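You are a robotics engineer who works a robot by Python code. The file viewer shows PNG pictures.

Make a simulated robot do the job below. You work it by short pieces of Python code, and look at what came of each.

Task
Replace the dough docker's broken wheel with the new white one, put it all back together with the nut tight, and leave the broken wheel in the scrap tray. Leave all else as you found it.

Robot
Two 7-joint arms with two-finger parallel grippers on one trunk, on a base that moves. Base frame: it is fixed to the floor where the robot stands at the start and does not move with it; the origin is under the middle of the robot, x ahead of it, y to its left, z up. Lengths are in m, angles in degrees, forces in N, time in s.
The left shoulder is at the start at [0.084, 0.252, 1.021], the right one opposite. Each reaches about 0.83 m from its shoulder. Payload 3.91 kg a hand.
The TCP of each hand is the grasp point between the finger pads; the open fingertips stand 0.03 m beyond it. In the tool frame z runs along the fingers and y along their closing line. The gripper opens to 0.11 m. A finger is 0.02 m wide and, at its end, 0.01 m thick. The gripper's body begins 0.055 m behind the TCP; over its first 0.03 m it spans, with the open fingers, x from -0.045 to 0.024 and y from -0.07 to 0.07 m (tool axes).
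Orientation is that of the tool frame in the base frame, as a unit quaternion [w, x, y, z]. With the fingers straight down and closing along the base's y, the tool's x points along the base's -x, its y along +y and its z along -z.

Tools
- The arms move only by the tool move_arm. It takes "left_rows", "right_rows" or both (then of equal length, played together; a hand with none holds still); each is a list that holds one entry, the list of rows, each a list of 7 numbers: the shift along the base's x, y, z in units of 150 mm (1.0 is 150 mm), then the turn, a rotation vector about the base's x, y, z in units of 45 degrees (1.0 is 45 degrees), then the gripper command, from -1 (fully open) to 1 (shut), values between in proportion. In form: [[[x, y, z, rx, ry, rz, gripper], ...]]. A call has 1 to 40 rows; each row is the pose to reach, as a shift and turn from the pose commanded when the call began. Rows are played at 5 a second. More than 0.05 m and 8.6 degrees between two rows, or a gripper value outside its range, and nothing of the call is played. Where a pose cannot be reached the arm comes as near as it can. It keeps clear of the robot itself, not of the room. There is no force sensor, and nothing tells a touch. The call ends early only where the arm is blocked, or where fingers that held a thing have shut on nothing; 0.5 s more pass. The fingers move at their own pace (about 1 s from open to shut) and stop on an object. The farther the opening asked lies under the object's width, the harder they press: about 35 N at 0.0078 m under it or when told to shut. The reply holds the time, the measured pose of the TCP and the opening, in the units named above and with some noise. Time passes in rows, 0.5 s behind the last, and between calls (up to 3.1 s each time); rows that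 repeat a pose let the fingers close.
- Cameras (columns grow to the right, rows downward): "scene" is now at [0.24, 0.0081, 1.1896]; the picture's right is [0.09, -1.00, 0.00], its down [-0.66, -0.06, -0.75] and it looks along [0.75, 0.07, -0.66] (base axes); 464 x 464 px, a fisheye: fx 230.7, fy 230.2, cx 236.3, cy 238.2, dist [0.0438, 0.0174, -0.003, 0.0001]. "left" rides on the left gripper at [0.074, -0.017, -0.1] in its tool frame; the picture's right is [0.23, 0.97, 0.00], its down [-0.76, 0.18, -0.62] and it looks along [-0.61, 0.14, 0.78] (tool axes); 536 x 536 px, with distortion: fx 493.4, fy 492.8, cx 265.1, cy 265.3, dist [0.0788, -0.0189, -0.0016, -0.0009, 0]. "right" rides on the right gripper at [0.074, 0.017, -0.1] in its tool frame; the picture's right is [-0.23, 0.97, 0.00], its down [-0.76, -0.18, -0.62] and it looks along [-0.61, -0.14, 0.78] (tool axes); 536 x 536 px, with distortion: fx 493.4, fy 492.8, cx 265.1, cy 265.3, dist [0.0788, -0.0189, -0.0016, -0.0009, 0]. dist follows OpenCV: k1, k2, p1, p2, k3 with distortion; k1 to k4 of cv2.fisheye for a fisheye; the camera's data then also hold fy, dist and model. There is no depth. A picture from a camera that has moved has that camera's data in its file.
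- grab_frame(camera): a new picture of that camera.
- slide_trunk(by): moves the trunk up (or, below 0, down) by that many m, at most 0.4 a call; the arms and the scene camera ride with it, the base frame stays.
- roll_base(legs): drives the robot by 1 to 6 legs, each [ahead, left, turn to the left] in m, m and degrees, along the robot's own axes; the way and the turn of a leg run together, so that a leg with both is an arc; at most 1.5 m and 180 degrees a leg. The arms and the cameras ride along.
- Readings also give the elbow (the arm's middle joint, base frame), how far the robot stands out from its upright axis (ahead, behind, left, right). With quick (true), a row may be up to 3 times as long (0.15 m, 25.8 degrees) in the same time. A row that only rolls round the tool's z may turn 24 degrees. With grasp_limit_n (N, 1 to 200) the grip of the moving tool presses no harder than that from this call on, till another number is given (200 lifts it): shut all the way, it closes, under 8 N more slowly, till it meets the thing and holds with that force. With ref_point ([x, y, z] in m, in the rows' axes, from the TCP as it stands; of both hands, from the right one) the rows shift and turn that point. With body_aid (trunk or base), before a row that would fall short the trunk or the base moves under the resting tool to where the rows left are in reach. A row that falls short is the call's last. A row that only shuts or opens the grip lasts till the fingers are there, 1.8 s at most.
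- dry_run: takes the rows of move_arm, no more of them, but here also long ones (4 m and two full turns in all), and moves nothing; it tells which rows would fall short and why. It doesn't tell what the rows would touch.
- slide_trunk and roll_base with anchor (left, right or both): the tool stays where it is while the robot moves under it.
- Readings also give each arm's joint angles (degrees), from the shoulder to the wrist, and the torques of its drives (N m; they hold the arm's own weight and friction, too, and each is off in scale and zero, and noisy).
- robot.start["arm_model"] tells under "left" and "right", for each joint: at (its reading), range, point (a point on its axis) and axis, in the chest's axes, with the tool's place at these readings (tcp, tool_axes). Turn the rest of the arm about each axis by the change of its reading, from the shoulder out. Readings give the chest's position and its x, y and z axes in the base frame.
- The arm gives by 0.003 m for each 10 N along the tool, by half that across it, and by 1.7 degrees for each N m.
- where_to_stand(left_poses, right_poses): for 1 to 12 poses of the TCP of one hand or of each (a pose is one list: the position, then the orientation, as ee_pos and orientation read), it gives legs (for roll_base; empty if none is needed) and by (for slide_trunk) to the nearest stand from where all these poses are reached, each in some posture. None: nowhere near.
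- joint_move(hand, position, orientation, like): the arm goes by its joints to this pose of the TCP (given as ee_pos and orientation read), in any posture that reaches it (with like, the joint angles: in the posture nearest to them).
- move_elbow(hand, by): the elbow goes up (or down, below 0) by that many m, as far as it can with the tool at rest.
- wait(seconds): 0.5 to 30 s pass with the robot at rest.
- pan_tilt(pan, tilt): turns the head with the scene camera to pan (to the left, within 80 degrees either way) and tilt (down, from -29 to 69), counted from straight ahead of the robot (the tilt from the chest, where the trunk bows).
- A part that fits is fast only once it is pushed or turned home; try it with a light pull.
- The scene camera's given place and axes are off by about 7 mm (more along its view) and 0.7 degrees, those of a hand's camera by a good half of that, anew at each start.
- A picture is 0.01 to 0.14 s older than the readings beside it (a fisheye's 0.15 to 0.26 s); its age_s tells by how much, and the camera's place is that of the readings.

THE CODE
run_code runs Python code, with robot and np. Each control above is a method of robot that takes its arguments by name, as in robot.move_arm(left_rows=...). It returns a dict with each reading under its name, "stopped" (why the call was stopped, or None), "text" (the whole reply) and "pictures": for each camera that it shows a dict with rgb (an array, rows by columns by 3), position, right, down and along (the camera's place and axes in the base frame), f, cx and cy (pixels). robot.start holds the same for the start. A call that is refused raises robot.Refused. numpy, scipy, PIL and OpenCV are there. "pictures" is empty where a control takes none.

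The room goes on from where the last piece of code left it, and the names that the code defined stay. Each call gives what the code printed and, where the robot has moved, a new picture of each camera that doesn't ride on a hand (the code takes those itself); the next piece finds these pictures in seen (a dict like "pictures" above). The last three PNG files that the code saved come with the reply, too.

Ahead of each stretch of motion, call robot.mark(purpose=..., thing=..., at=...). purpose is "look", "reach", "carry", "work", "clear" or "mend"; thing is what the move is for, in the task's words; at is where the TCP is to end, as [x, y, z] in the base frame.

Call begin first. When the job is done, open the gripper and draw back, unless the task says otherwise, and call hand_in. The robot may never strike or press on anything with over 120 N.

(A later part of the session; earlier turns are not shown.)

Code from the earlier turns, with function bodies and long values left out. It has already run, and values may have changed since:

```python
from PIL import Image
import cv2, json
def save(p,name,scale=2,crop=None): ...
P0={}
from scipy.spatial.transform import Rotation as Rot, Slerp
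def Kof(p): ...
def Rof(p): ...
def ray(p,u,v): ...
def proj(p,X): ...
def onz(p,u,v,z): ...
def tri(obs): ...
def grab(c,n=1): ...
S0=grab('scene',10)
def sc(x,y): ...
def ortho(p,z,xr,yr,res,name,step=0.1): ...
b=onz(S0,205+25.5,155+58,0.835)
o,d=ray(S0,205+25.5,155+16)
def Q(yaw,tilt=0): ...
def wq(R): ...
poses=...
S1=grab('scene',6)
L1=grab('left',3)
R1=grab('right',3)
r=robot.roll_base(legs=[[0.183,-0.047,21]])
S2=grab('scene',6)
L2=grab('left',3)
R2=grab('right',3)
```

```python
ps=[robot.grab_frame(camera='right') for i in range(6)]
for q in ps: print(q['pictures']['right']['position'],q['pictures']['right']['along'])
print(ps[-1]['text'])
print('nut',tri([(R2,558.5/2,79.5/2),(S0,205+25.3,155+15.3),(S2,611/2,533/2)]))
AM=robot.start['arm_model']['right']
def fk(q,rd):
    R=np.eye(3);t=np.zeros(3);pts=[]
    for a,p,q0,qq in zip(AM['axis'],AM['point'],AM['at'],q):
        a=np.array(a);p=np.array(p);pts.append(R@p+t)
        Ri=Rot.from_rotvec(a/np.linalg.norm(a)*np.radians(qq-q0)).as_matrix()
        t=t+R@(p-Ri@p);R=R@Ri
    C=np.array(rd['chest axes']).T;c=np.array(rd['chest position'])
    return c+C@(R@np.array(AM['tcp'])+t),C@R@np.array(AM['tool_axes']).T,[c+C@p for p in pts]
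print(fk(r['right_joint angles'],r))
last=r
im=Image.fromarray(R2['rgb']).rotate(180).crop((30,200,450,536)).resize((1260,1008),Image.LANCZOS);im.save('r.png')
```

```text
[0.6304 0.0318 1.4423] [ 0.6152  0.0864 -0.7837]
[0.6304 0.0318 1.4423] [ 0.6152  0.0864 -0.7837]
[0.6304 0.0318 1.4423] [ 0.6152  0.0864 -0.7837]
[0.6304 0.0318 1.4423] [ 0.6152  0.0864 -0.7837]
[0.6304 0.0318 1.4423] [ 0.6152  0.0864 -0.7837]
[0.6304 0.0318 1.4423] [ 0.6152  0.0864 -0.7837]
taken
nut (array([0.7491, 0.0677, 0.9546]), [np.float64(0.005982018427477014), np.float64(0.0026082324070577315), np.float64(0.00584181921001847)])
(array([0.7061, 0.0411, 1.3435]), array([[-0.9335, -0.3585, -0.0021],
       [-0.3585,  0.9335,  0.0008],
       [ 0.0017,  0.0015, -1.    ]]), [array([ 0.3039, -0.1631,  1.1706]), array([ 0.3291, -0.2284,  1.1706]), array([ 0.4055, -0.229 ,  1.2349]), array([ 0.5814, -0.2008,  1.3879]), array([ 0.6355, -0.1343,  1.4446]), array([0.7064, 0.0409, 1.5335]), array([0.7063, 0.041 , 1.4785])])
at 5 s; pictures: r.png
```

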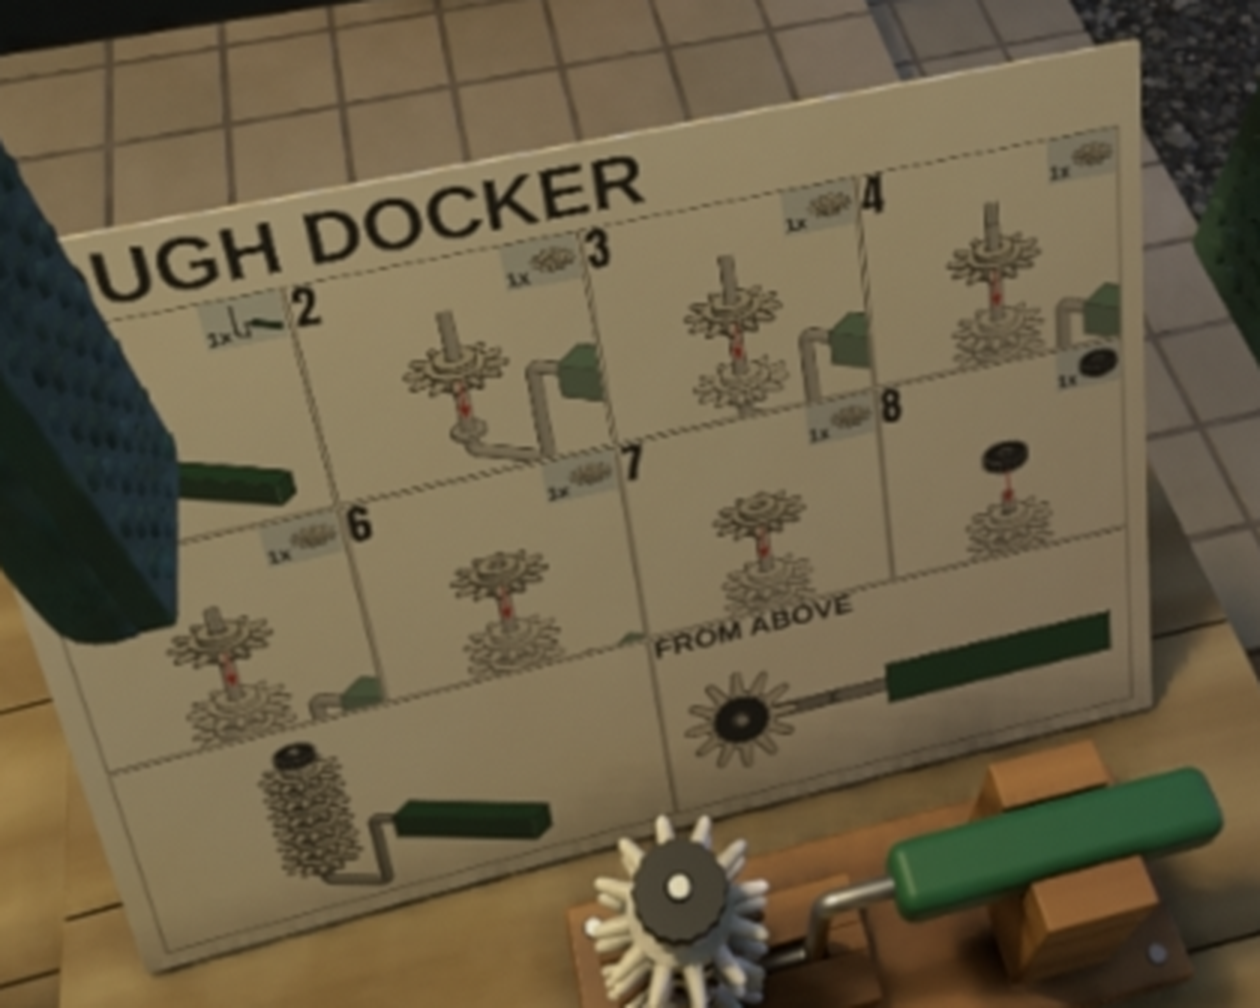

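```python
def qR(q): return Rot.from_quat([q[1],q[2],q[3],q[0]])
CMD={'p':np.array(last['right_ee_pos']),'R':qR(last['right_orientation']),'w':0.11,'yaw':21.2}
def g_of(w): return float(np.clip(1-2*w/0.11,-1,1))
def mkrows(poses):
    rows=[]
    for p,R,w in poses:
        rv=(R*CMD['R'].inv()).as_rotvec(degrees=True)
        rows.append([*map(float,(np.array(p)-CMD['p'])/0.15),*map(float,rv/45),g_of(w)])
    return rows
LOG=[]
def yaw_of(R): 
    m=R.as_matrix(); return np.degrees(np.arctan2(-m[1,0],-m[0,0]))
def show(r):
    R=qR(r['right_orientation'])
    print('t',r['time_s'],'stop',r['stopped'],'pos',np.array(r['right_ee_pos']),'err mm',((np.array(r['right_ee_pos'])-CMD['p'])*1000).round(1),'rot err',(R*CMD['R'].inv()).as_rotvec(degrees=True).round(2),'w',r['right_gripper_width'])
    print('   q',np.array(r['right_joint angles']),'tau',np.array(r['right_joint torques']),'chest',np.array(r['chest position']))
def play(poses,yaw,**kw):
    global last
    r=robot.move_arm(right_rows=[mkrows(poses)],**kw)
    CMD['p'],CMD['R'],CMD['w']=np.array(poses[-1][0],float),poses[-1][1],poses[-1][2];CMD['yaw']=yaw
    last=r;LOG.append((dict(CMD),{k:v for k,v in r.items() if k!='pictures'}));show(r)
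    if r['stopped']: print(r['text'])
    return r
def ease(s): return s*s*(3-2*s)
def line(p=None,yaw=None,w=None,v=0.15,n=None):
    p=CMD['p'] if p is None else np.array(p,float);yaw=CMD['yaw'] if yaw is None else yaw;w=CMD['w'] if w is None else w
    d=np.linalg.norm(p-CMD['p']);a=abs(yaw-CMD['yaw'])
    if n is None: n=int(max(2,np.ceil(1.5*d/(v*.2)),np.ceil(a/8.2)+1))
    s=np.arange(1,n+1)/n
    vel=np.ones(n);vel[0]=vel[-1]=.5;sa=np.cumsum(vel)/vel.sum()
    return [(CMD['p']+(p-CMD['p'])*ease(si),Q(CMD['yaw']+(yaw-CMD['yaw'])*ai),w) for si,ai in zip(s,sa)],yaw
def go(p=None,yaw=None,w=None,v=0.15,n=None,**kw):
    return play(*line(p,yaw,w,v,n),**kw)
PIC=[]
def pic(n=4,name='r.png',scale=2,crop=None):
    p=grab('right',n);p['rd']={k:v for k,v in last.items() if k!='pictures'};p['cmd']=dict(CMD);PIC.append(p)
    if name: save(p,name,scale,crop)
    print('pic',len(PIC)-1);return p
R2['rd']={k:v for k,v in last.items() if k!='pictures'};R2['cmd']=dict(CMD);PIC.append(R2)
print(onz(R2,558.5/2,79.5/2,0.955))
tgt=[0.735,0.056,1.10]
ps,y=line(tgt,0,0.08,v=0.2)
print(robot.dry_run(right_rows=[mkrows(ps)])['text'])
robot.mark(purpose="reach",thing="nut of the dough docker",at=tgt)
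r=play(ps,y)
print(r['pictures'].keys())
pic();
```

```text
[0.7505 0.0619 0.955 ]
every row is in reach
t 7.0 stop None pos [0.7344 0.0565 1.0996] err mm [-0.6  0.5 -0.4] rot err [-0.11  0.    0.  ] w 0.0801
   q [ 138.7   25.9 -107.3   85.9  -66.8   86.6 -103.1] tau [17.87 -1.11  8.37 -2.86  0.01  0.02 -0.18] chest [ 0.2217 -0.      1.18  ]
dict_keys([])
pic 1
at 7 s; pictures: scene, r.png
```

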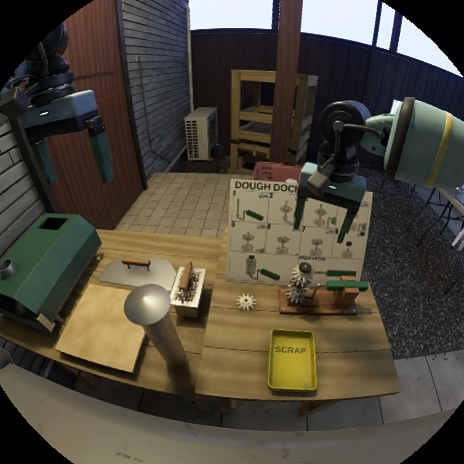

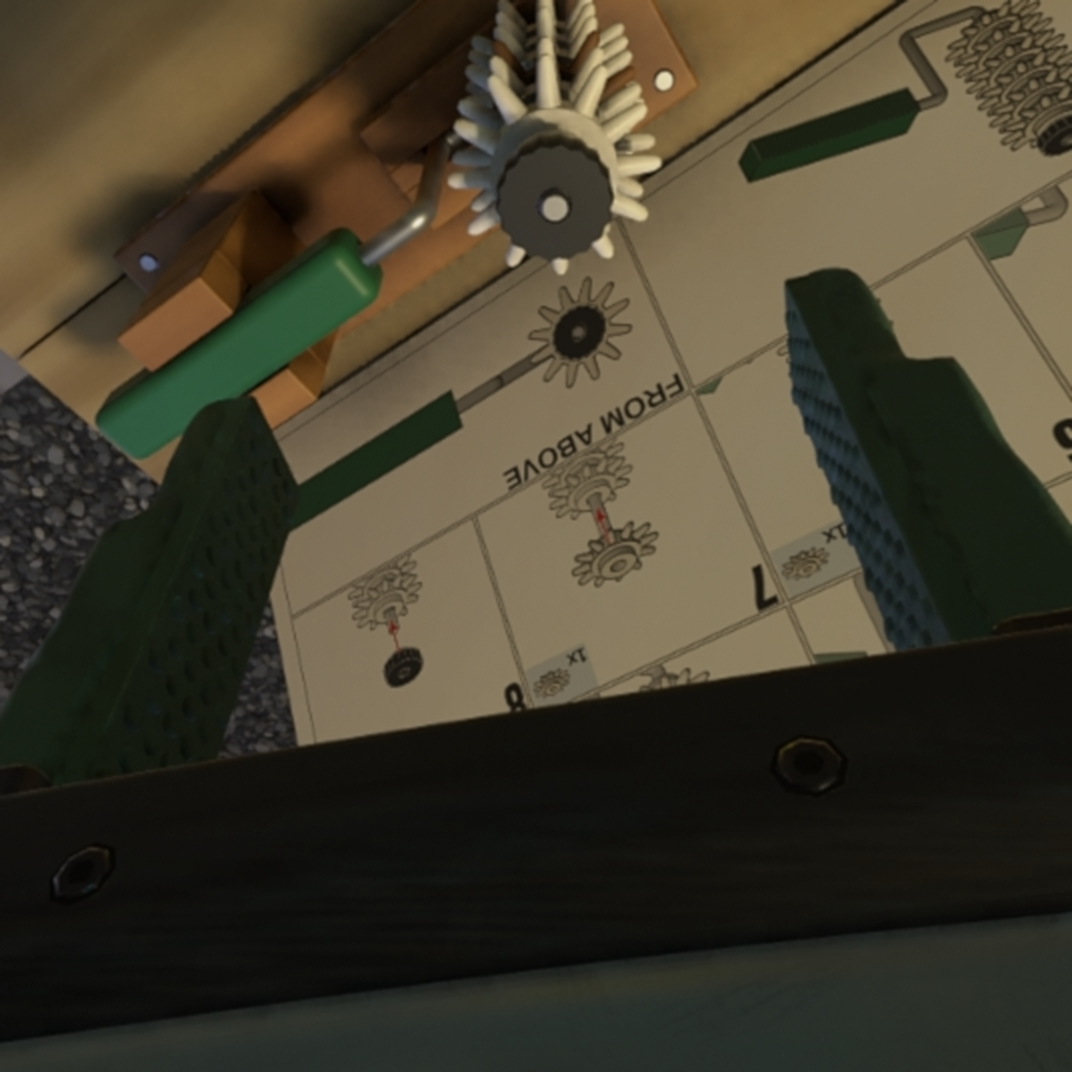

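```python
def h(x,y,s=2,o=(0,0)): return (o[0]+(x+.5)/s-.5,o[1]+(y+.5)/s-.5)
print(tri([(PIC[0],*h(558.5,79.5)),(PIC[1],*h(554,207))]),onz(PIC[1],*h(554,207),0.957))
robot.mark(purpose="reach",thing="nut of the dough docker",at=[0.748,0.061,1.055])
go([0.748,0.061,1.055],-110,0.07)
pic();
```

```text
(array([0.7459, 0.0603, 0.9717]), [np.float64(0.00042361860694463616), np.float64(0.00042361860694465286)]) [0.751  0.0591 0.957 ]
t 10.5 stop None pos [0.7489 0.0598 1.0555] err mm [ 0.9 -1.2  0.5] rot err [ 0.13 -0.19 -0.36] w 0.07
   q [ 143.5   21.2 -123.2   84.7  -59.1   73.8    2.4] tau [18.32 -1.43  7.3  -3.37 -0.1  -0.02 -0.23] chest [0.2204 0.0007 1.1777]
pic 2
at 10 s; pictures: scene, r.png
```

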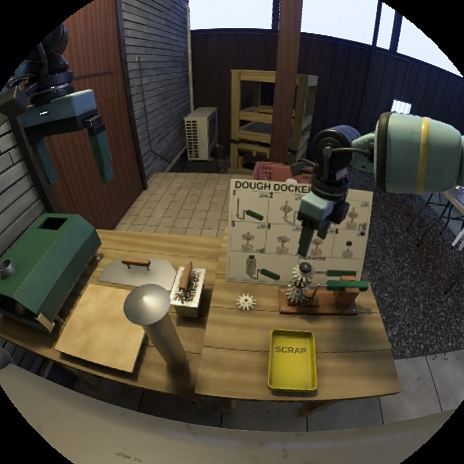

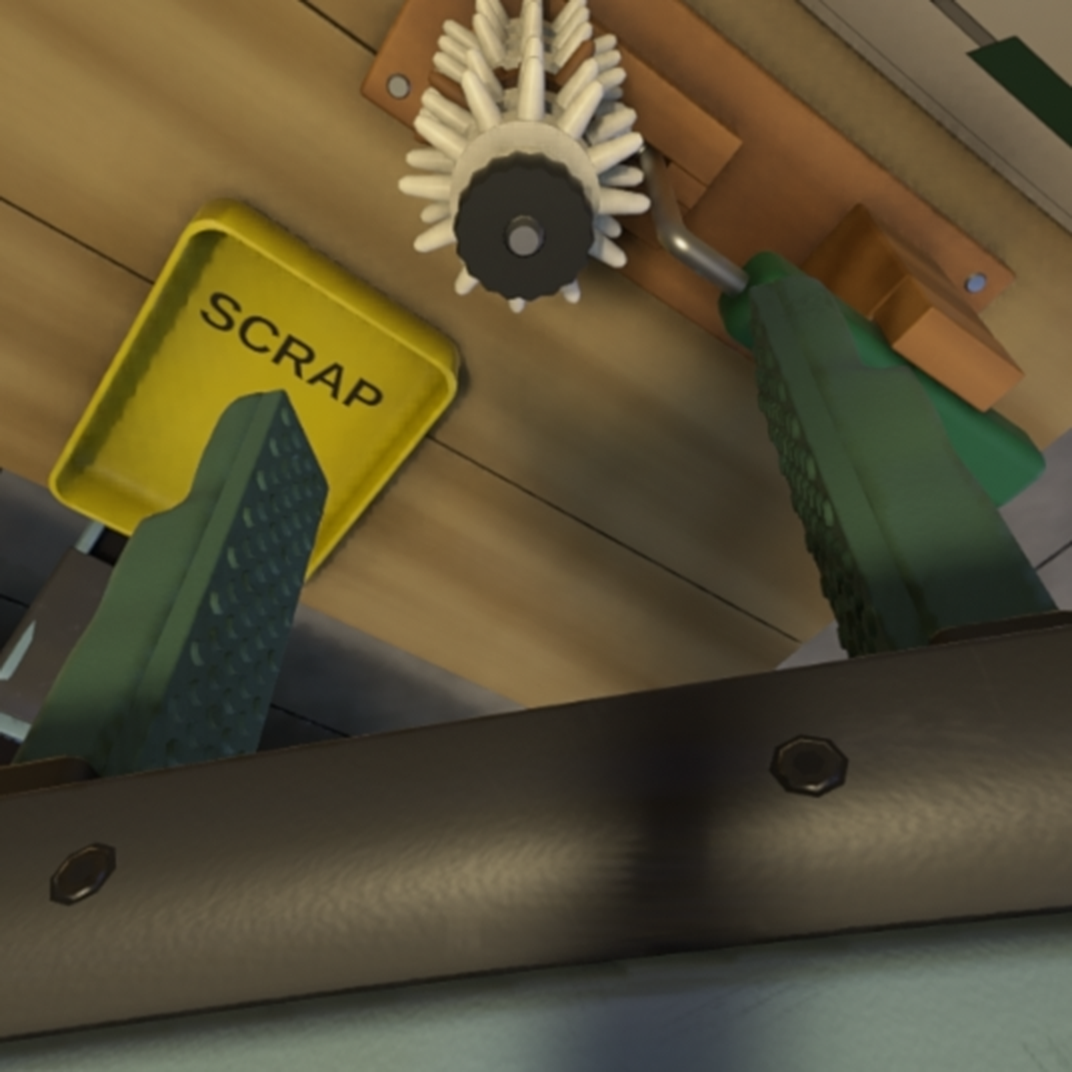

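```python
print(tri([(PIC[0],*h(558.5,79.5)),(PIC[1],*h(554,207)),(PIC[2],*h(524.5,239))]))
robot.mark(purpose="reach",thing="nut of the dough docker",at=[0.748,0.061,1.02])
go([0.748,0.061,1.02],-255,0.055)
pic();
```

```text
(array([0.7469, 0.0609, 0.9673]), [np.float64(0.0003643845967791325), np.float64(0.001136880260064905), np.float64(0.0012599745029478805)])
t 14.8 stop None pos [0.7466 0.0601 1.0188] err mm [-1.4 -0.9 -1.2] rot err [0.   0.   0.11] w 0.055
   q [ 142.7   19.4 -128.6   85.9  -57.9   67.6  146.5] tau [19.29 -1.34  6.5  -3.43  0.03  0.07 -0.14] chest [0.2207 0.0005 1.1777]
pic 3
at 15 s; pictures: scene, r.png
```

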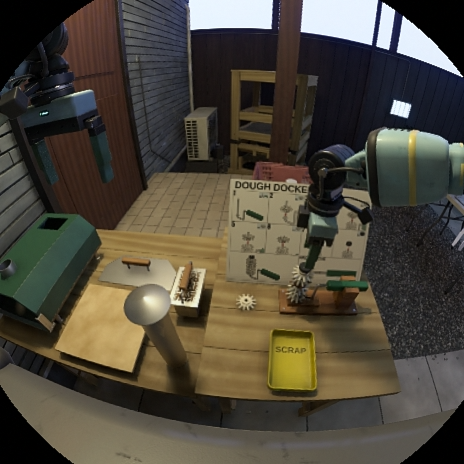

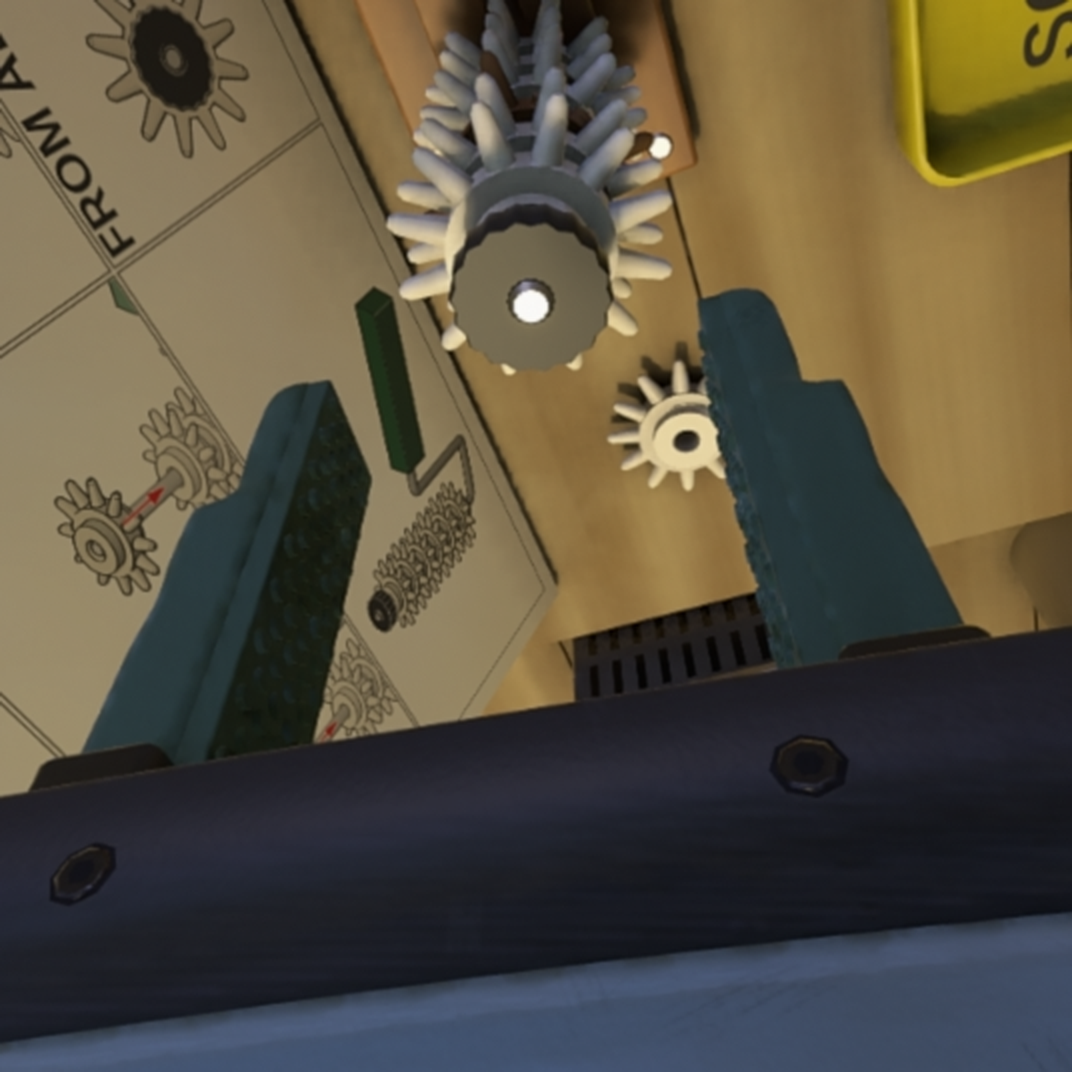

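```python
from scipy.optimize import least_squares
p=PIC[3];Rt=qR(p['rd']['right_orientation']).as_matrix()
print(Rt.T@(p['position']-p['rd']['right_ee_pos']),Rt.T@Rof(p))
p=PIC[2];Rt=qR(p['rd']['right_orientation']).as_matrix()
print(Rt.T@(p['position']-p['rd']['right_ee_pos']),Rt.T@Rof(p))
tc0=np.mean([qR(p['rd']['right_orientation']).inv().apply(p['position']-p['rd']['right_ee_pos']) for p in PIC],0)
Rc0=Rot.from_matrix([qR(p['rd']['right_orientation']).as_matrix().T@Rof(p) for p in PIC]).mean().as_matrix()
def toolpose(p):
    Rt=Rof(p)@Rc0.T; return p['position']-Rt@tc0,Rt
def mkcam(p,pos,R):
    q=dict(p);q['position']=pos;q['right'],q['down'],q['along']=R.T;return q
def camT(m): return mkcam(PIC[0],tc0+m[:3],Rot.from_rotvec(m[3:]).as_matrix()@Rc0)
def camW(p,m=None,e=np.zeros(6)):
    m=MOUNT if m is None else m
    t,Rt=toolpose(p);t=t+e[:3];Rt=Rot.from_rotvec(e[3:]).as_matrix()@Rt
    return mkcam(p,t+Rt@(tc0+m[:3]),Rt@Rot.from_rotvec(m[3:]).as_matrix()@Rc0)
V={'a':P0['right'],'b':R1,0:PIC[0],1:PIC[1],2:PIC[2],3:PIC[3]}
OBS={'axle':{0:(558.5,79.5),1:(554,207.5),2:(524.5,239.5),3:(530.5,305.5)},
'FR':{'a':(671,487),'b':(651,368),0:(240,36),1:(149,262.5)},
'FL':{'a':(1027,297),'b':(937,196),2:(398,87),3:(660,146.5)},
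'pw':{0:(518,190.5),1:(579,332),3:(173,57)},
'grid':{0:(582,250),1:(694,393),3:(114,269)},
'pn':{'b':(804,597),0:(341.5,367),1:(403,667)},
'blk':{'a':(736,582),'b':(701,431),0:(252,99),1:(141,372),2:(1023,375)},
}
FING=[(.1102,(163,416),(895,256),(216,510)),(.0801,(251,396),(785,281),(298,493)),(.07,(283,390),(752,288),(328,488)),(.055,(329,380),(699,299),(371,479))]
def BA():
    names=list(OBS);vs=list(V)
    X0=np.array([tri([(V[k],*h(*uv)) for k,uv in OBS[n].items()])[0] for n in names])
    def unpack(x): return x[:6],x[6:10],x[10:10+6*len(vs)].reshape(-1,6),x[10+6*len(vs):].reshape(-1,3)
    def res(x):
        m,f,E,X=unpack(x);out=[m[:3]/.003,m[3:]/np.radians(.4),(f-[.009,0,0,.03])/[.002,.0003,.001,.001]]
        cams={k:camW(V[k],m,e) for k,e in zip(vs,E)}
        for k,e in zip(vs,E): out+= [e[:3]/(.002 if isinstance(k,str) else .0005),e[3:]/np.radians(.1)]
        for n,Xi in zip(names,X):
            for k,uv in OBS[n].items(): out.append((proj(cams[k],Xi)[0]-h(*uv))/.6)
        ct=camT(m)
        for w,a,b,c in FING:
            P=[[f[1]+f[0],-w/2-f[2],f[3]],[f[1]+f[0],w/2+f[2],f[3]],[f[1]-f[0],-w/2-f[2],f[3]]]
            out.append(((proj(ct,P)-[h(*a),h(*b),h(*c)])/1.).ravel())
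        return np.concatenate(out)
    x0=np.concatenate([np.zeros(6),[.009,0,0,.03],np.zeros(6*len(vs)),X0.ravel()])
    s=least_squares(res,x0,x_scale=1e-3,loss='soft_l1',f_scale=2)
    sd=np.sqrt(np.diag(np.linalg.inv(s.jac.T@s.jac)))
    m,f,E,X=unpack(s.x);print('cost',s.cost,len(s.fun)-len(s.x),'mount mm',m[:3]*1e3,'deg',np.degrees(m[3:]),'sd',sd[:3]*1e3,'f',f)
    for n,Xi,si in zip(names,X,unpack(sd)[3]): print(n,Xi,si*1e3)
    return m,dict(zip(vs,E)),dict(zip(names,X))
MOUNT,EE,XX=BA()
for k,e in EE.items(): print(k,e[:3]*1e3,np.degrees(e[3:]))
save(PIC[3],'r.png',6,(180,0,350,195))
```

```text
[ 0.0715  0.0159 -0.1007] [[-0.229  -0.7617 -0.6061]
 [ 0.9734 -0.1785 -0.1435]
 [ 0.0011 -0.6228  0.7824]]
[ 0.0751  0.0154 -0.0982] [[-0.2277 -0.7603 -0.6083]
 [ 0.9737 -0.1774 -0.1428]
 [ 0.0007 -0.6249  0.7807]]
cost 291.823492280085 55 mount mm [ 1.7914  2.8002 -1.868 ] deg [0.151  0.1486 0.2889] sd [0.8746 0.399  1.3116] f [ 0.0094 -0.0002  0.0003  0.0302]
axle [0.7468 0.0612 0.9624] [0.4154 0.3829 1.5079]
FR [ 0.7892 -0.1166  0.8064] [1.0944 1.0362 2.9078]
FL [0.7082 0.0801 0.8115] [0.6731 0.616  2.4374]
pw [0.8397 0.053  0.845 ] [1.2443 0.6786 3.3635]
grid [0.851  0.0919 0.8871] [1.279  0.8262 2.6171]
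pn [ 0.9306 -0.0403  0.9221] [1.8521 0.9742 2.8507]
blk [ 0.805  -0.0944  0.8805] [1.9942 1.2627 3.9371]
a [-2.5989  0.3851  1.3529] [ 0.0749  0.0223 -0.033 ]
b [-1.697  -1.1097  3.5414] [0.0046 0.0187 0.0032]
0 [0.3526 0.0663 0.0062] [-0.0197 -0.1163  0.0883]
1 [ 0.0286  0.1609 -0.8849] [0.1021 0.0703 0.2121]
2 [-0.7386 -0.2235 -0.4228] [-0.0818  0.079  -7.372 ]
3 [0.528  0.0359 1.3336] [-0.0376 -0.2111  0.0273]
at 15 s; pictures: r.png
```

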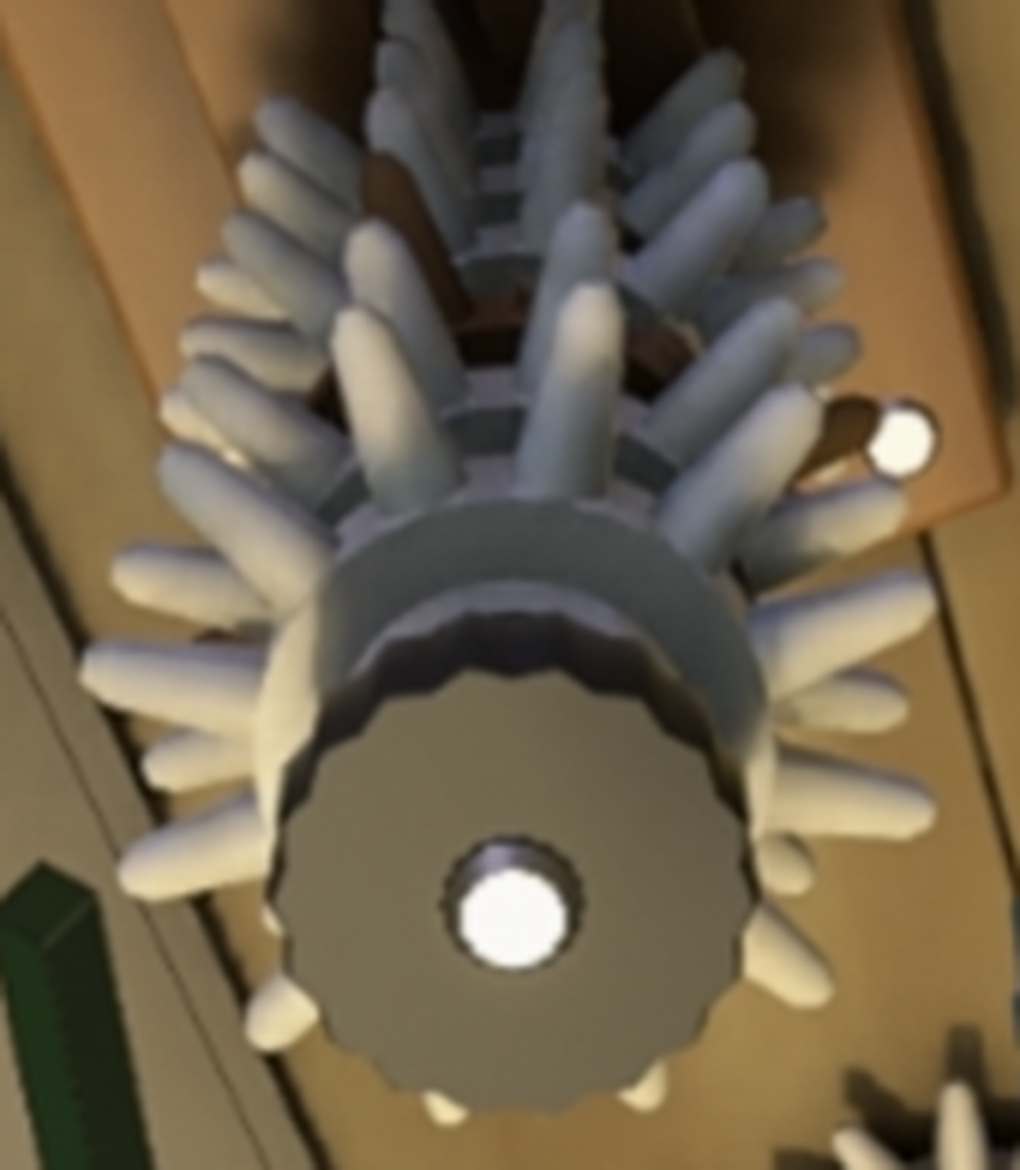

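```python
for p in PIC:
    c=p['cmd'];print(c['R'].inv().apply(p['position']-c['p']),Rot.from_matrix(Rof(p)@(c['R'].as_matrix()@Rc0).T).as_rotvec(degrees=True), (fk(p['rd']['right_joint angles'],p['rd'])[0]-c['p'])*1e3)
print(tc0)
del OBS['blk'][2]
MOUNT,EE,XX=BA()
for k,e in EE.items(): print(k,e[:3]*1e3,np.degrees(e[3:]))
```

```text
[ 0.0747  0.0186 -0.0992] [ 0.0243  0.0349 -0.0432] [-0.5109 -0.3721  0.5907]
[ 0.0736  0.0183 -0.1   ] [-0.0407  0.047   0.0752] [0.1374 0.1514 0.7244]
[ 0.0738  0.0169 -0.099 ] [ 0.0477 -0.0932 -0.3411] [-0.9514  0.3621  0.3417]
[ 0.0721  0.0173 -0.0995] [-0.0263 -0.0582  0.06  ] [-1.3015  0.0157 -1.4234]
[ 0.0736  0.0169 -0.0997]
cost 23.322964739407798 53 mount mm [ 3.8339  3.505  -4.5676] deg [0.2137 0.1383 0.3599] sd [0.8239 0.374  1.3067] f [0.0097 0.0001 0.0012 0.0304]
axle [0.7467 0.0612 0.959 ] [0.3683 0.359  1.4046]
FR [ 0.7852 -0.1161  0.814 ] [1.0108 0.8964 2.6784]
FL [0.7079 0.0778 0.8157] [0.5379 0.482  2.1823]
pw [0.8407 0.0519 0.8414] [1.0993 0.6273 3.0484]
grid [0.8524 0.0915 0.8843] [1.1066 0.7548 2.357 ]
pn [ 0.9272 -0.0411  0.9261] [1.6997 0.8838 2.6244]
blk [ 0.7908 -0.0921  0.9025] [0.9231 0.7883 2.2768]
a [0.6075 0.9301 0.7719] [ 0.0233 -0.0056  0.0066]
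b [ 0.9117 -0.3088  0.5414] [-0.0023 -0.0022 -0.0091]
0 [ 0.2212 -0.0111  0.0855] [-0.0167 -0.064  -0.0329]
1 [-0.43    0.158  -0.5053] [-0.0055  0.0954  0.0314]
2 [-0.2581  0.0705  0.0107] [-0.0063 -0.0238 -0.0018]
3 [ 0.3565 -0.2611  0.2851] [ 0.0291 -0.0445 -0.0013]
at 15 s; pictures: none, as the robot has not moved
```

```python
AX=XX['axle'].copy()
c3=camW(PIC[3],MOUNT,EE[3]);c2=camW(PIC[2],MOUNT,EE[2]);c1=camW(PIC[1],MOUNT,EE[1])
def fitcirc(obs,c=None,z0=0.95,r=None,z=None):
    def un(x): return (x[:2] if c is None else np.array(c[:2])),(x[2] if z is None else z),(x[3] if r is None else r)
    def res(x):
        cc,zz,rr=un(x)
        return [np.linalg.norm(onz(p,u,v,zz)[:2]-cc)-rr for p,u,v in obs]
    m=np.mean([onz(p,u,v,z0 if z is None else z) for p,u,v in obs],0)
    s=least_squares(res,[m[0],m[1],z0,0.02],x_scale=1e-3);cc,zz,rr=un(s.x)
    return cc,round(zz,4),round(rr,4),'rms mm %.2f'%(1e3*np.sqrt(np.mean(s.fun**2)))
def o3(L): return [(c3,*h(x,y,6,(180,0))) for x,y in L]
nut=[(268,900),(283,822),(325,748),(393,692),(472,668),(560,674),(643,705),(707,767),(745,845),(755,925),(733,1000),(685,1055),(620,1092),(545,1110),(468,1107),(395,1083),(330,1038),(288,975)]
print('nut top',fitcirc(o3(nut),c=AX))
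w1=[(355,312),(597,288),(812,392),(932,590),(935,816),(828,995),(255,1042),(120,878),(82,668),(168,450)]
print('w1',fitcirc(o3(w1),c=AX))
w2=[(365,223),(587,208),(792,303),(905,495),(907,705),(143,765),(112,568),(190,360)]
print('w2',fitcirc(o3(w2),c=AX))
w4=[(388,90),(577,78),(757,165),(858,345),(180,340),(230,213)]
print('w3',fitcirc(o3([(378,153),(880,410)]),c=AX))
print('disc top',fitcirc(o3([(255,740),(275,660),(330,575),(420,517),(510,498),(610,515),(700,570),(755,660),(772,750)]),c=AX))
print('disc bottom',fitcirc(o3([(490,457),(365,495),(635,490)]),c=AX,r=0.0165))
print('axle',fitcirc(o3([(460,915),(567,917),(513,866),(513,968)]),c=AX,z=AX[2]))
for rr in [.012,.0135,.015]: print(rr,'nut bottom',fitcirc(o3([(510,612)]),c=AX,r=rr),'hub bottom',fitcirc(o3([(510,580)]),c=AX,r=rr))
w1b=[(533,37),(597,83),(643,141),(650,203),(625,264),(415,247),(399,185),(416,117),(468,69)]
print('w1 b',fitcirc([(c2,*h(x,y)) for x,y in w1b],c=AX), fitcirc([(c2,*h(x,y)) for x,y in w1b]+o3(w1)))
print('new wheel',fitcirc([(c3,*h(x,y)) for x,y in [(679,362),(640,375),(615,406),(609,441),(621,469),(651,488),(689,490)]],r=0.029,z0=.81))
save(PIC[3],'r.png',10,(295,165,375,255));save(PIC[3],'r2.png',10,(15,190,125,305));save(P0['left'],'l.png',12,(70,205,145,280))
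```

```text
nut top (array([0.7467, 0.0612]), np.float64(0.9574), np.float64(0.0145), 'rms mm 0.24')
w1 (array([0.7467, 0.0612]), np.float64(0.9338), np.float64(0.0287), 'rms mm 0.09')
w2 (array([0.7467, 0.0612]), np.float64(0.9154), np.float64(0.0287), 'rms mm 0.15')
w3 (array([0.7467, 0.0612]), np.float64(0.8957), np.float64(0.0285), 'rms mm 0.00')
disc top (array([0.7467, 0.0612]), np.float64(0.9366), np.float64(0.0169), 'rms mm 0.10')
disc bottom (array([0.7467, 0.0612]), np.float64(0.9268), 0.0165, 'rms mm 0.34')
axle (array([0.7467, 0.0612]), np.float64(0.959), np.float64(0.0033), 'rms mm 0.12')
0.012 nut bottom (array([0.7467, 0.0612]), np.float64(0.8773), 0.012, 'rms mm 0.00') hub bottom (array([0.7467, 0.0612]), np.float64(0.8699), 0.012, 'rms mm 0.00')
0.0135 nut bottom (array([0.7467, 0.0612]), np.float64(0.8732), 0.0135, 'rms mm 0.00') hub bottom (array([0.7467, 0.0612]), np.float64(0.8657), 0.0135, 'rms mm 0.00')
0.015 nut bottom (array([0.7467, 0.0612]), np.float64(0.9504), 0.015, 'rms mm 0.00') hub bottom (array([0.7467, 0.0612]), np.float64(0.9452), 0.015, 'rms mm 0.00')
w1 b (array([0.7467, 0.0612]), np.float64(0.9315), np.float64(0.029), 'rms mm 1.08') (array([0.7468, 0.0615]), np.float64(0.9328), np.float64(0.0288), 'rms mm 0.75')
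new wheel (array([0.6864, 0.1825]), np.float64(0.8077), 0.029, 'rms mm 0.36')
at 15 s; pictures: r.png, r2.png, l.png
```

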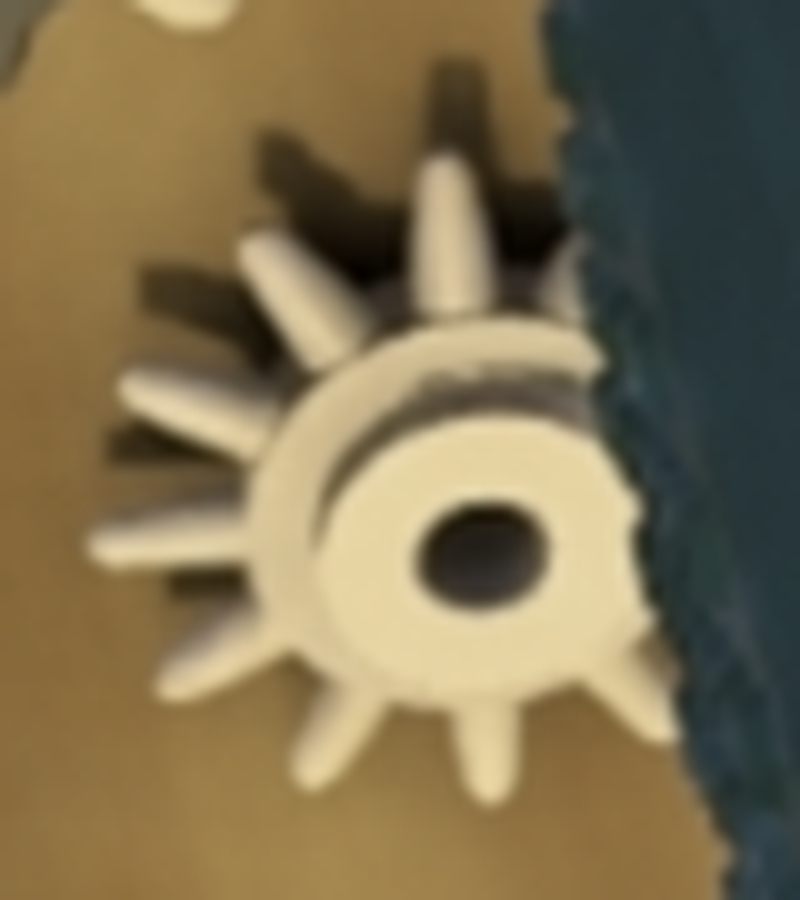

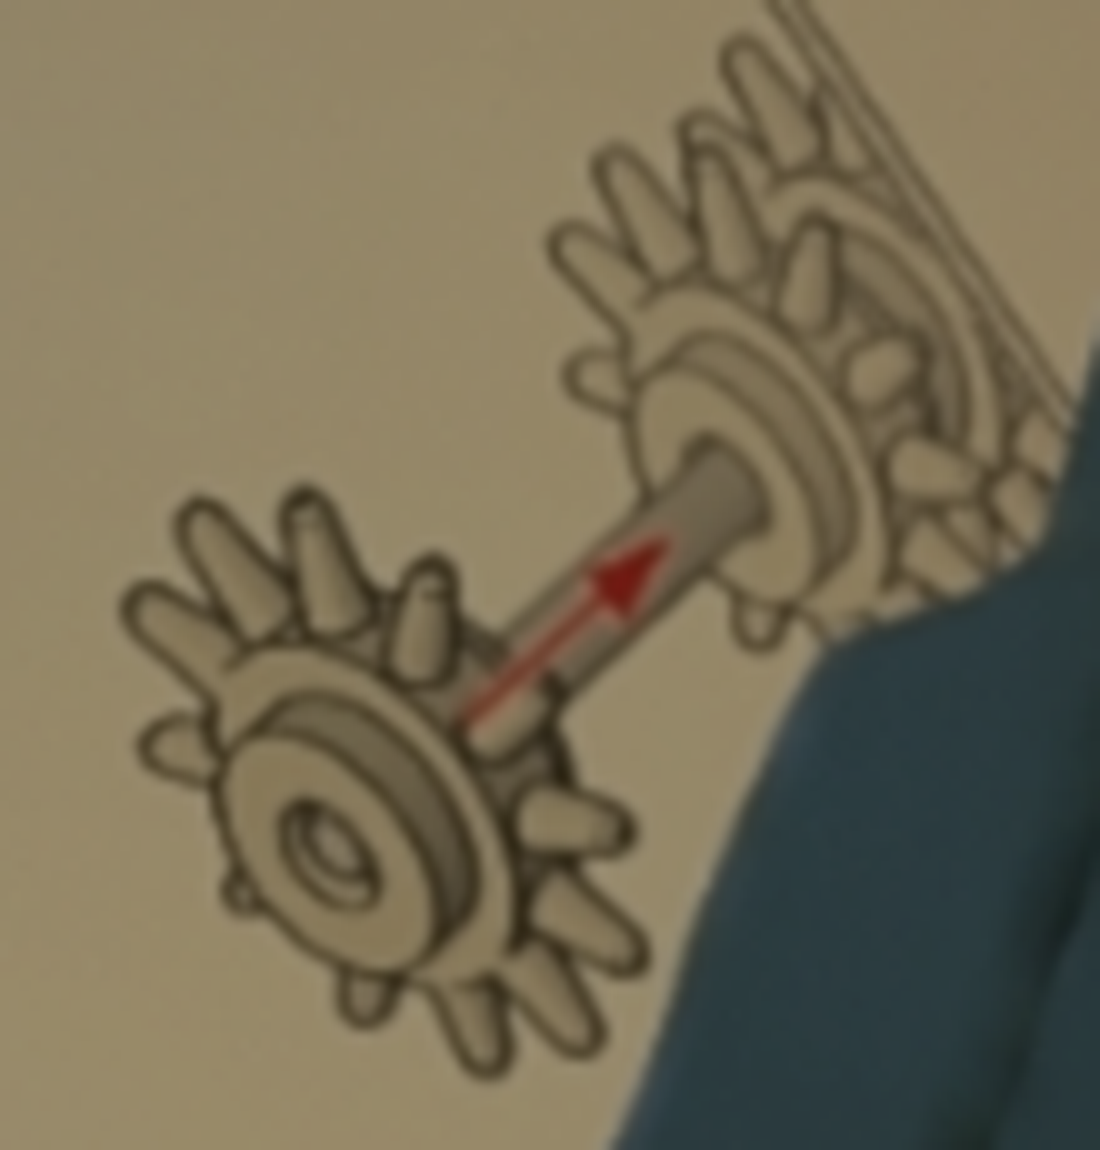

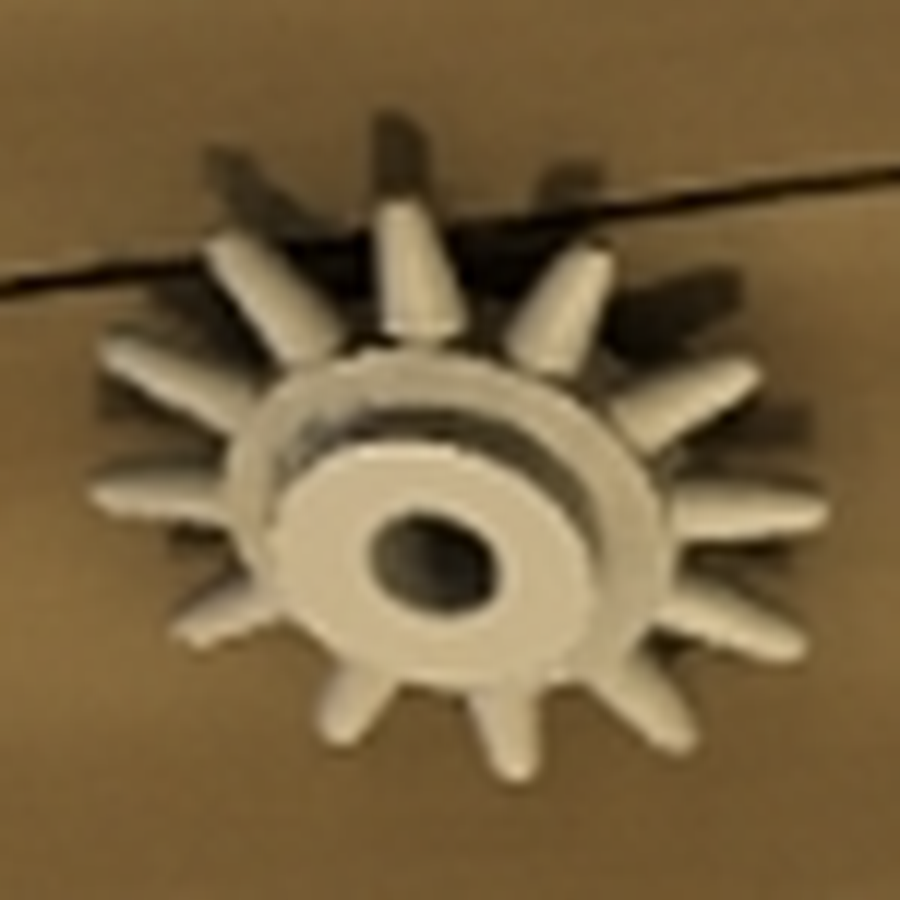

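```python
for k in range(4): print(k,(toolpose(PIC[k])[0]+EE[k][:3]-PIC[k]['cmd']['p'])*1e3)
off=np.mean([toolpose(PIC[k])[0]+EE[k][:3]-PIC[k]['cmd']['p'] for k in (1,2,3,3)],0)
AXC=AX[:2]-off[:2];print(off,AXC)
robot.mark(purpose="reach",thing="nut of the dough docker",at=[*map(float,AXC),0.978])
go([*AXC,0.978],-265,0.045,v=0.07)
p=pic()
CT=camT(MOUNT)
def overlay(p,circs,name='r.png',scale=4,crop=(140,100,400,340),cam=None):
    cam=CT if cam is None else cam
    im=np.array(Image.fromarray(p['rgb']).crop(crop).resize(((crop[2]-crop[0])*scale,(crop[3]-crop[1])*scale),Image.LANCZOS))
    for c,rr in circs:
        a=np.linspace(0,2*np.pi,36,endpoint=False)
        P=np.array(c)+rr*np.stack([np.cos(a),np.sin(a),0*a],1)
        for u,v in proj(cam,np.vstack([P,c])):
            cv2.circle(im,(int(round((u-crop[0]+.5)*scale-.5)),int(round((v-crop[1]+.5)*scale-.5))),1,(255,0,0),-1)
    Image.fromarray(im).save(name)
overlay(p,[([0,0,.978-.9574],.0145),([0,0,.978-.959],.0033)])
```

```text
0 [-1.5293  1.1395 -0.3562]
1 [-0.506   1.6293 -0.2039]
2 [-0.3773  0.6167 -0.7591]
3 [-0.4858  1.0289  0.0974]
[-0.0005  0.0011 -0.0002] [0.7472 0.0601]
t 16.1 stop None pos [0.7463 0.0601 0.9785] err mm [-0.9  0.   0.5] rot err [-0.16 -0.01 -0.06] w 0.0448
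   q [ 139.8   18.1 -131.7   86.4  -59.2   62.5  157.2] tau [19.34 -1.14  6.41 -3.4   0.01  0.   -0.14] chest [0.2207 0.0005 1.1777]
pic 4
at 16 s; pictures: scene, r.png
```

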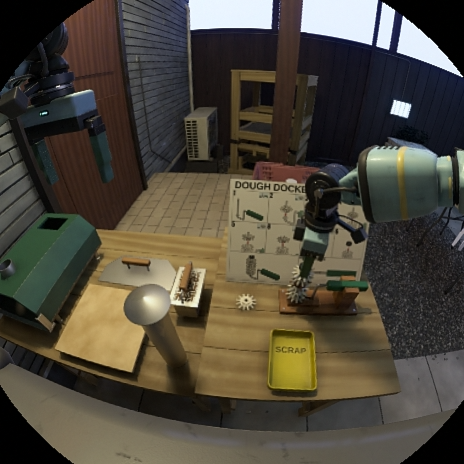

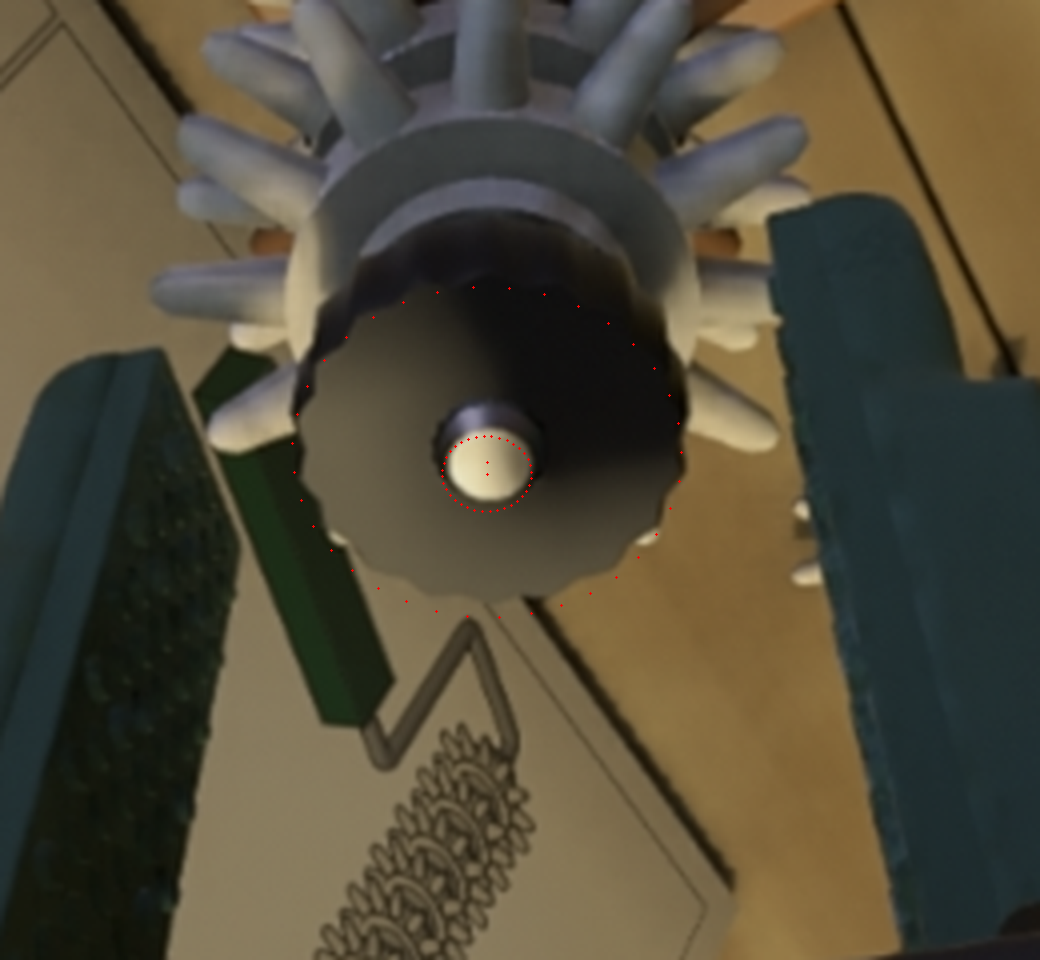

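```python
def grip(w,**kw): return play([(CMD['p'],CMD['R'],w)],CMD['yaw'],**kw)
robot.mark(purpose="work",thing="nut of the dough docker",at=[*map(float,AXC),0.978])
grip(0.0,grasp_limit_n=35)
pic(name='r0.png')
go([*AXC,0.9783],-175,0.0)
pic();
```

```text
t 16.9 stop None pos [0.7464 0.06   0.9787] err mm [-0.8 -0.1  0.7] rot err [-0.16 -0.01 -0.06] w 0.0276
   q [ 139.9   18.2 -131.7   86.4  -59.2   62.4  157.2] tau [19.37 -0.54  6.66 -3.17  0.03 -0.02 -0.19] chest [0.2207 0.0005 1.1777]
pic 5
t 19.6 stop None pos [0.7462 0.0596 0.979 ] err mm [-1.  -0.5  0.7] rot err [ 0.11  0.12 -0.19] w 0.0277
   q [ 133.1   22.8 -120.5   86.3  -68.8   69.9   71.1] tau [17.75 -1.16  7.32 -1.86 -0.11 -0.07 -0.15] chest [0.2204 0.0003 1.1781]
pic 6
at 20 s; pictures: scene, r0.png, r.png
```

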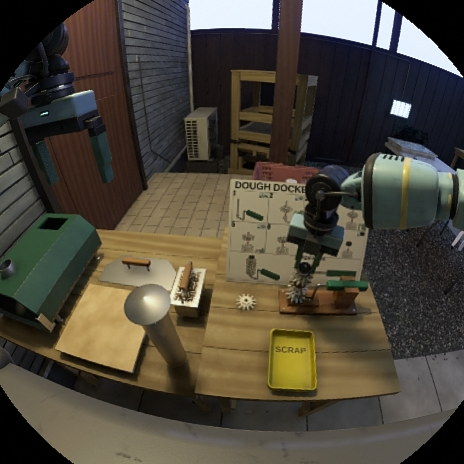

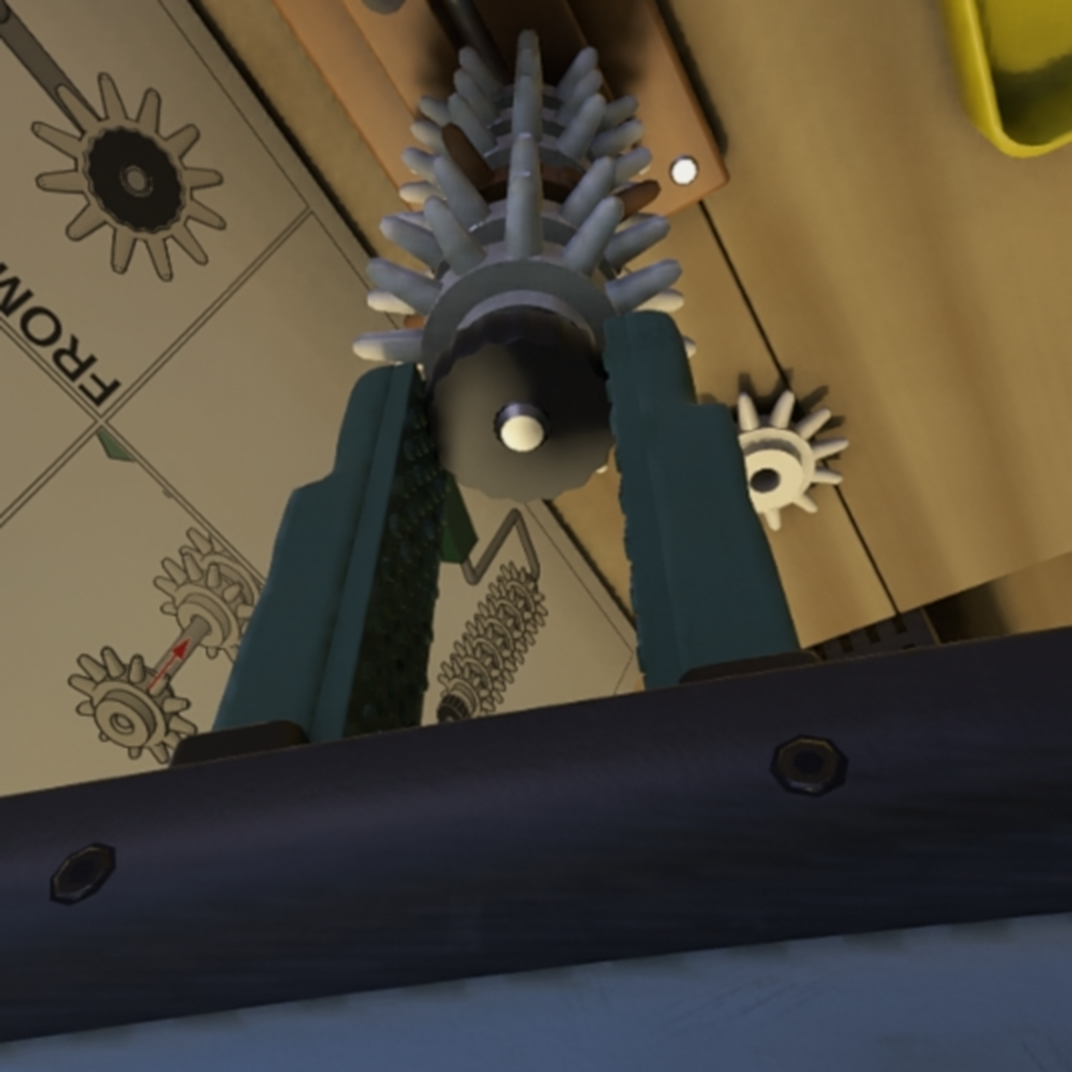

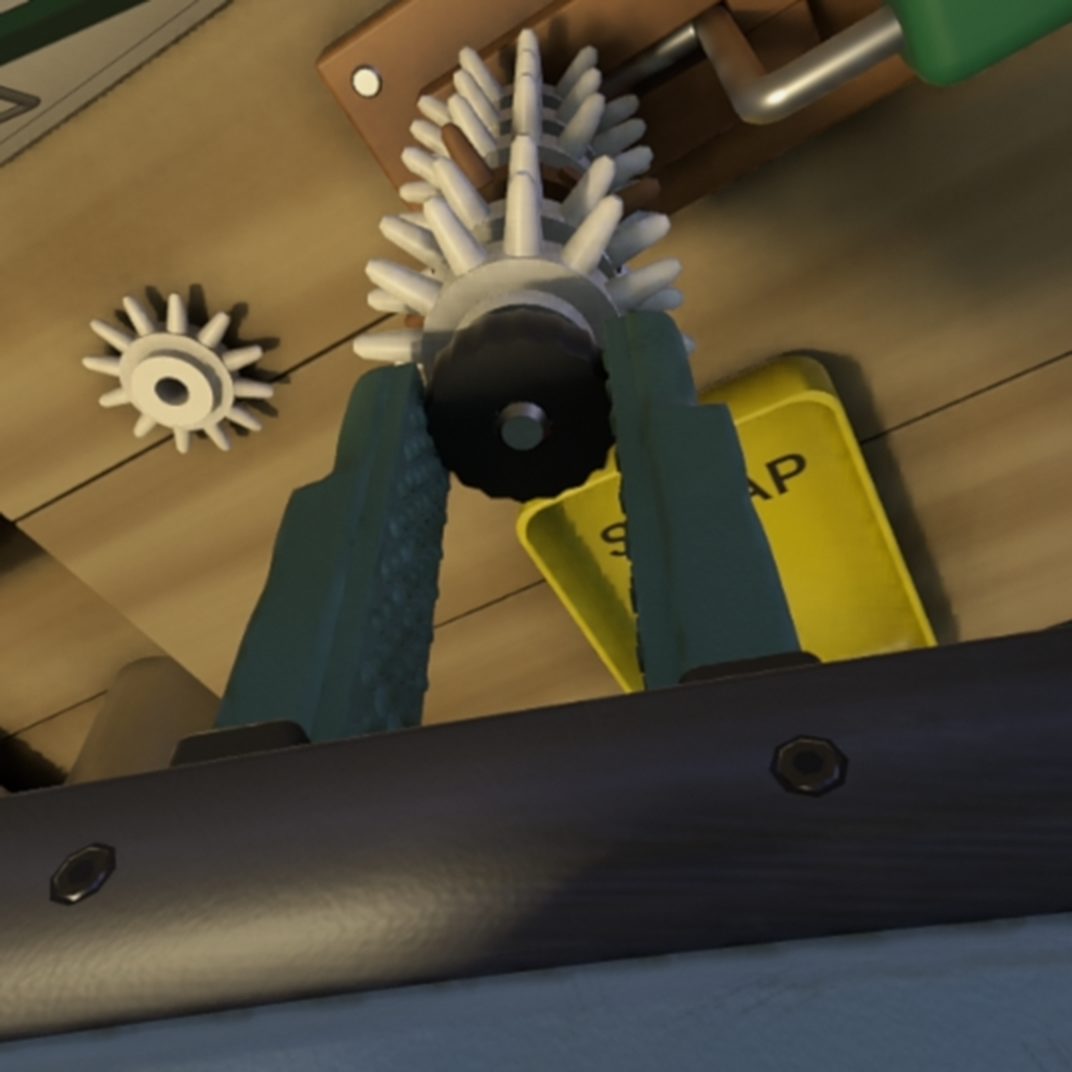

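```python
def side(idx,crop=(205,135,320,260),scale=5,gamma=0.55,name='r.png'):
    ims=[]
    for i in idx:
        a=(255*(PIC[i]['rgb']/255.)**gamma).astype(np.uint8)
        ims.append(np.array(Image.fromarray(a).crop(crop).resize(((crop[2]-crop[0])*scale,(crop[3]-crop[1])*scale),Image.LANCZOS)))
    Image.fromarray(np.hstack(ims)).save(name)
side([5,6],scale=6)
```

```text
at 20 s; pictures: r.png
```

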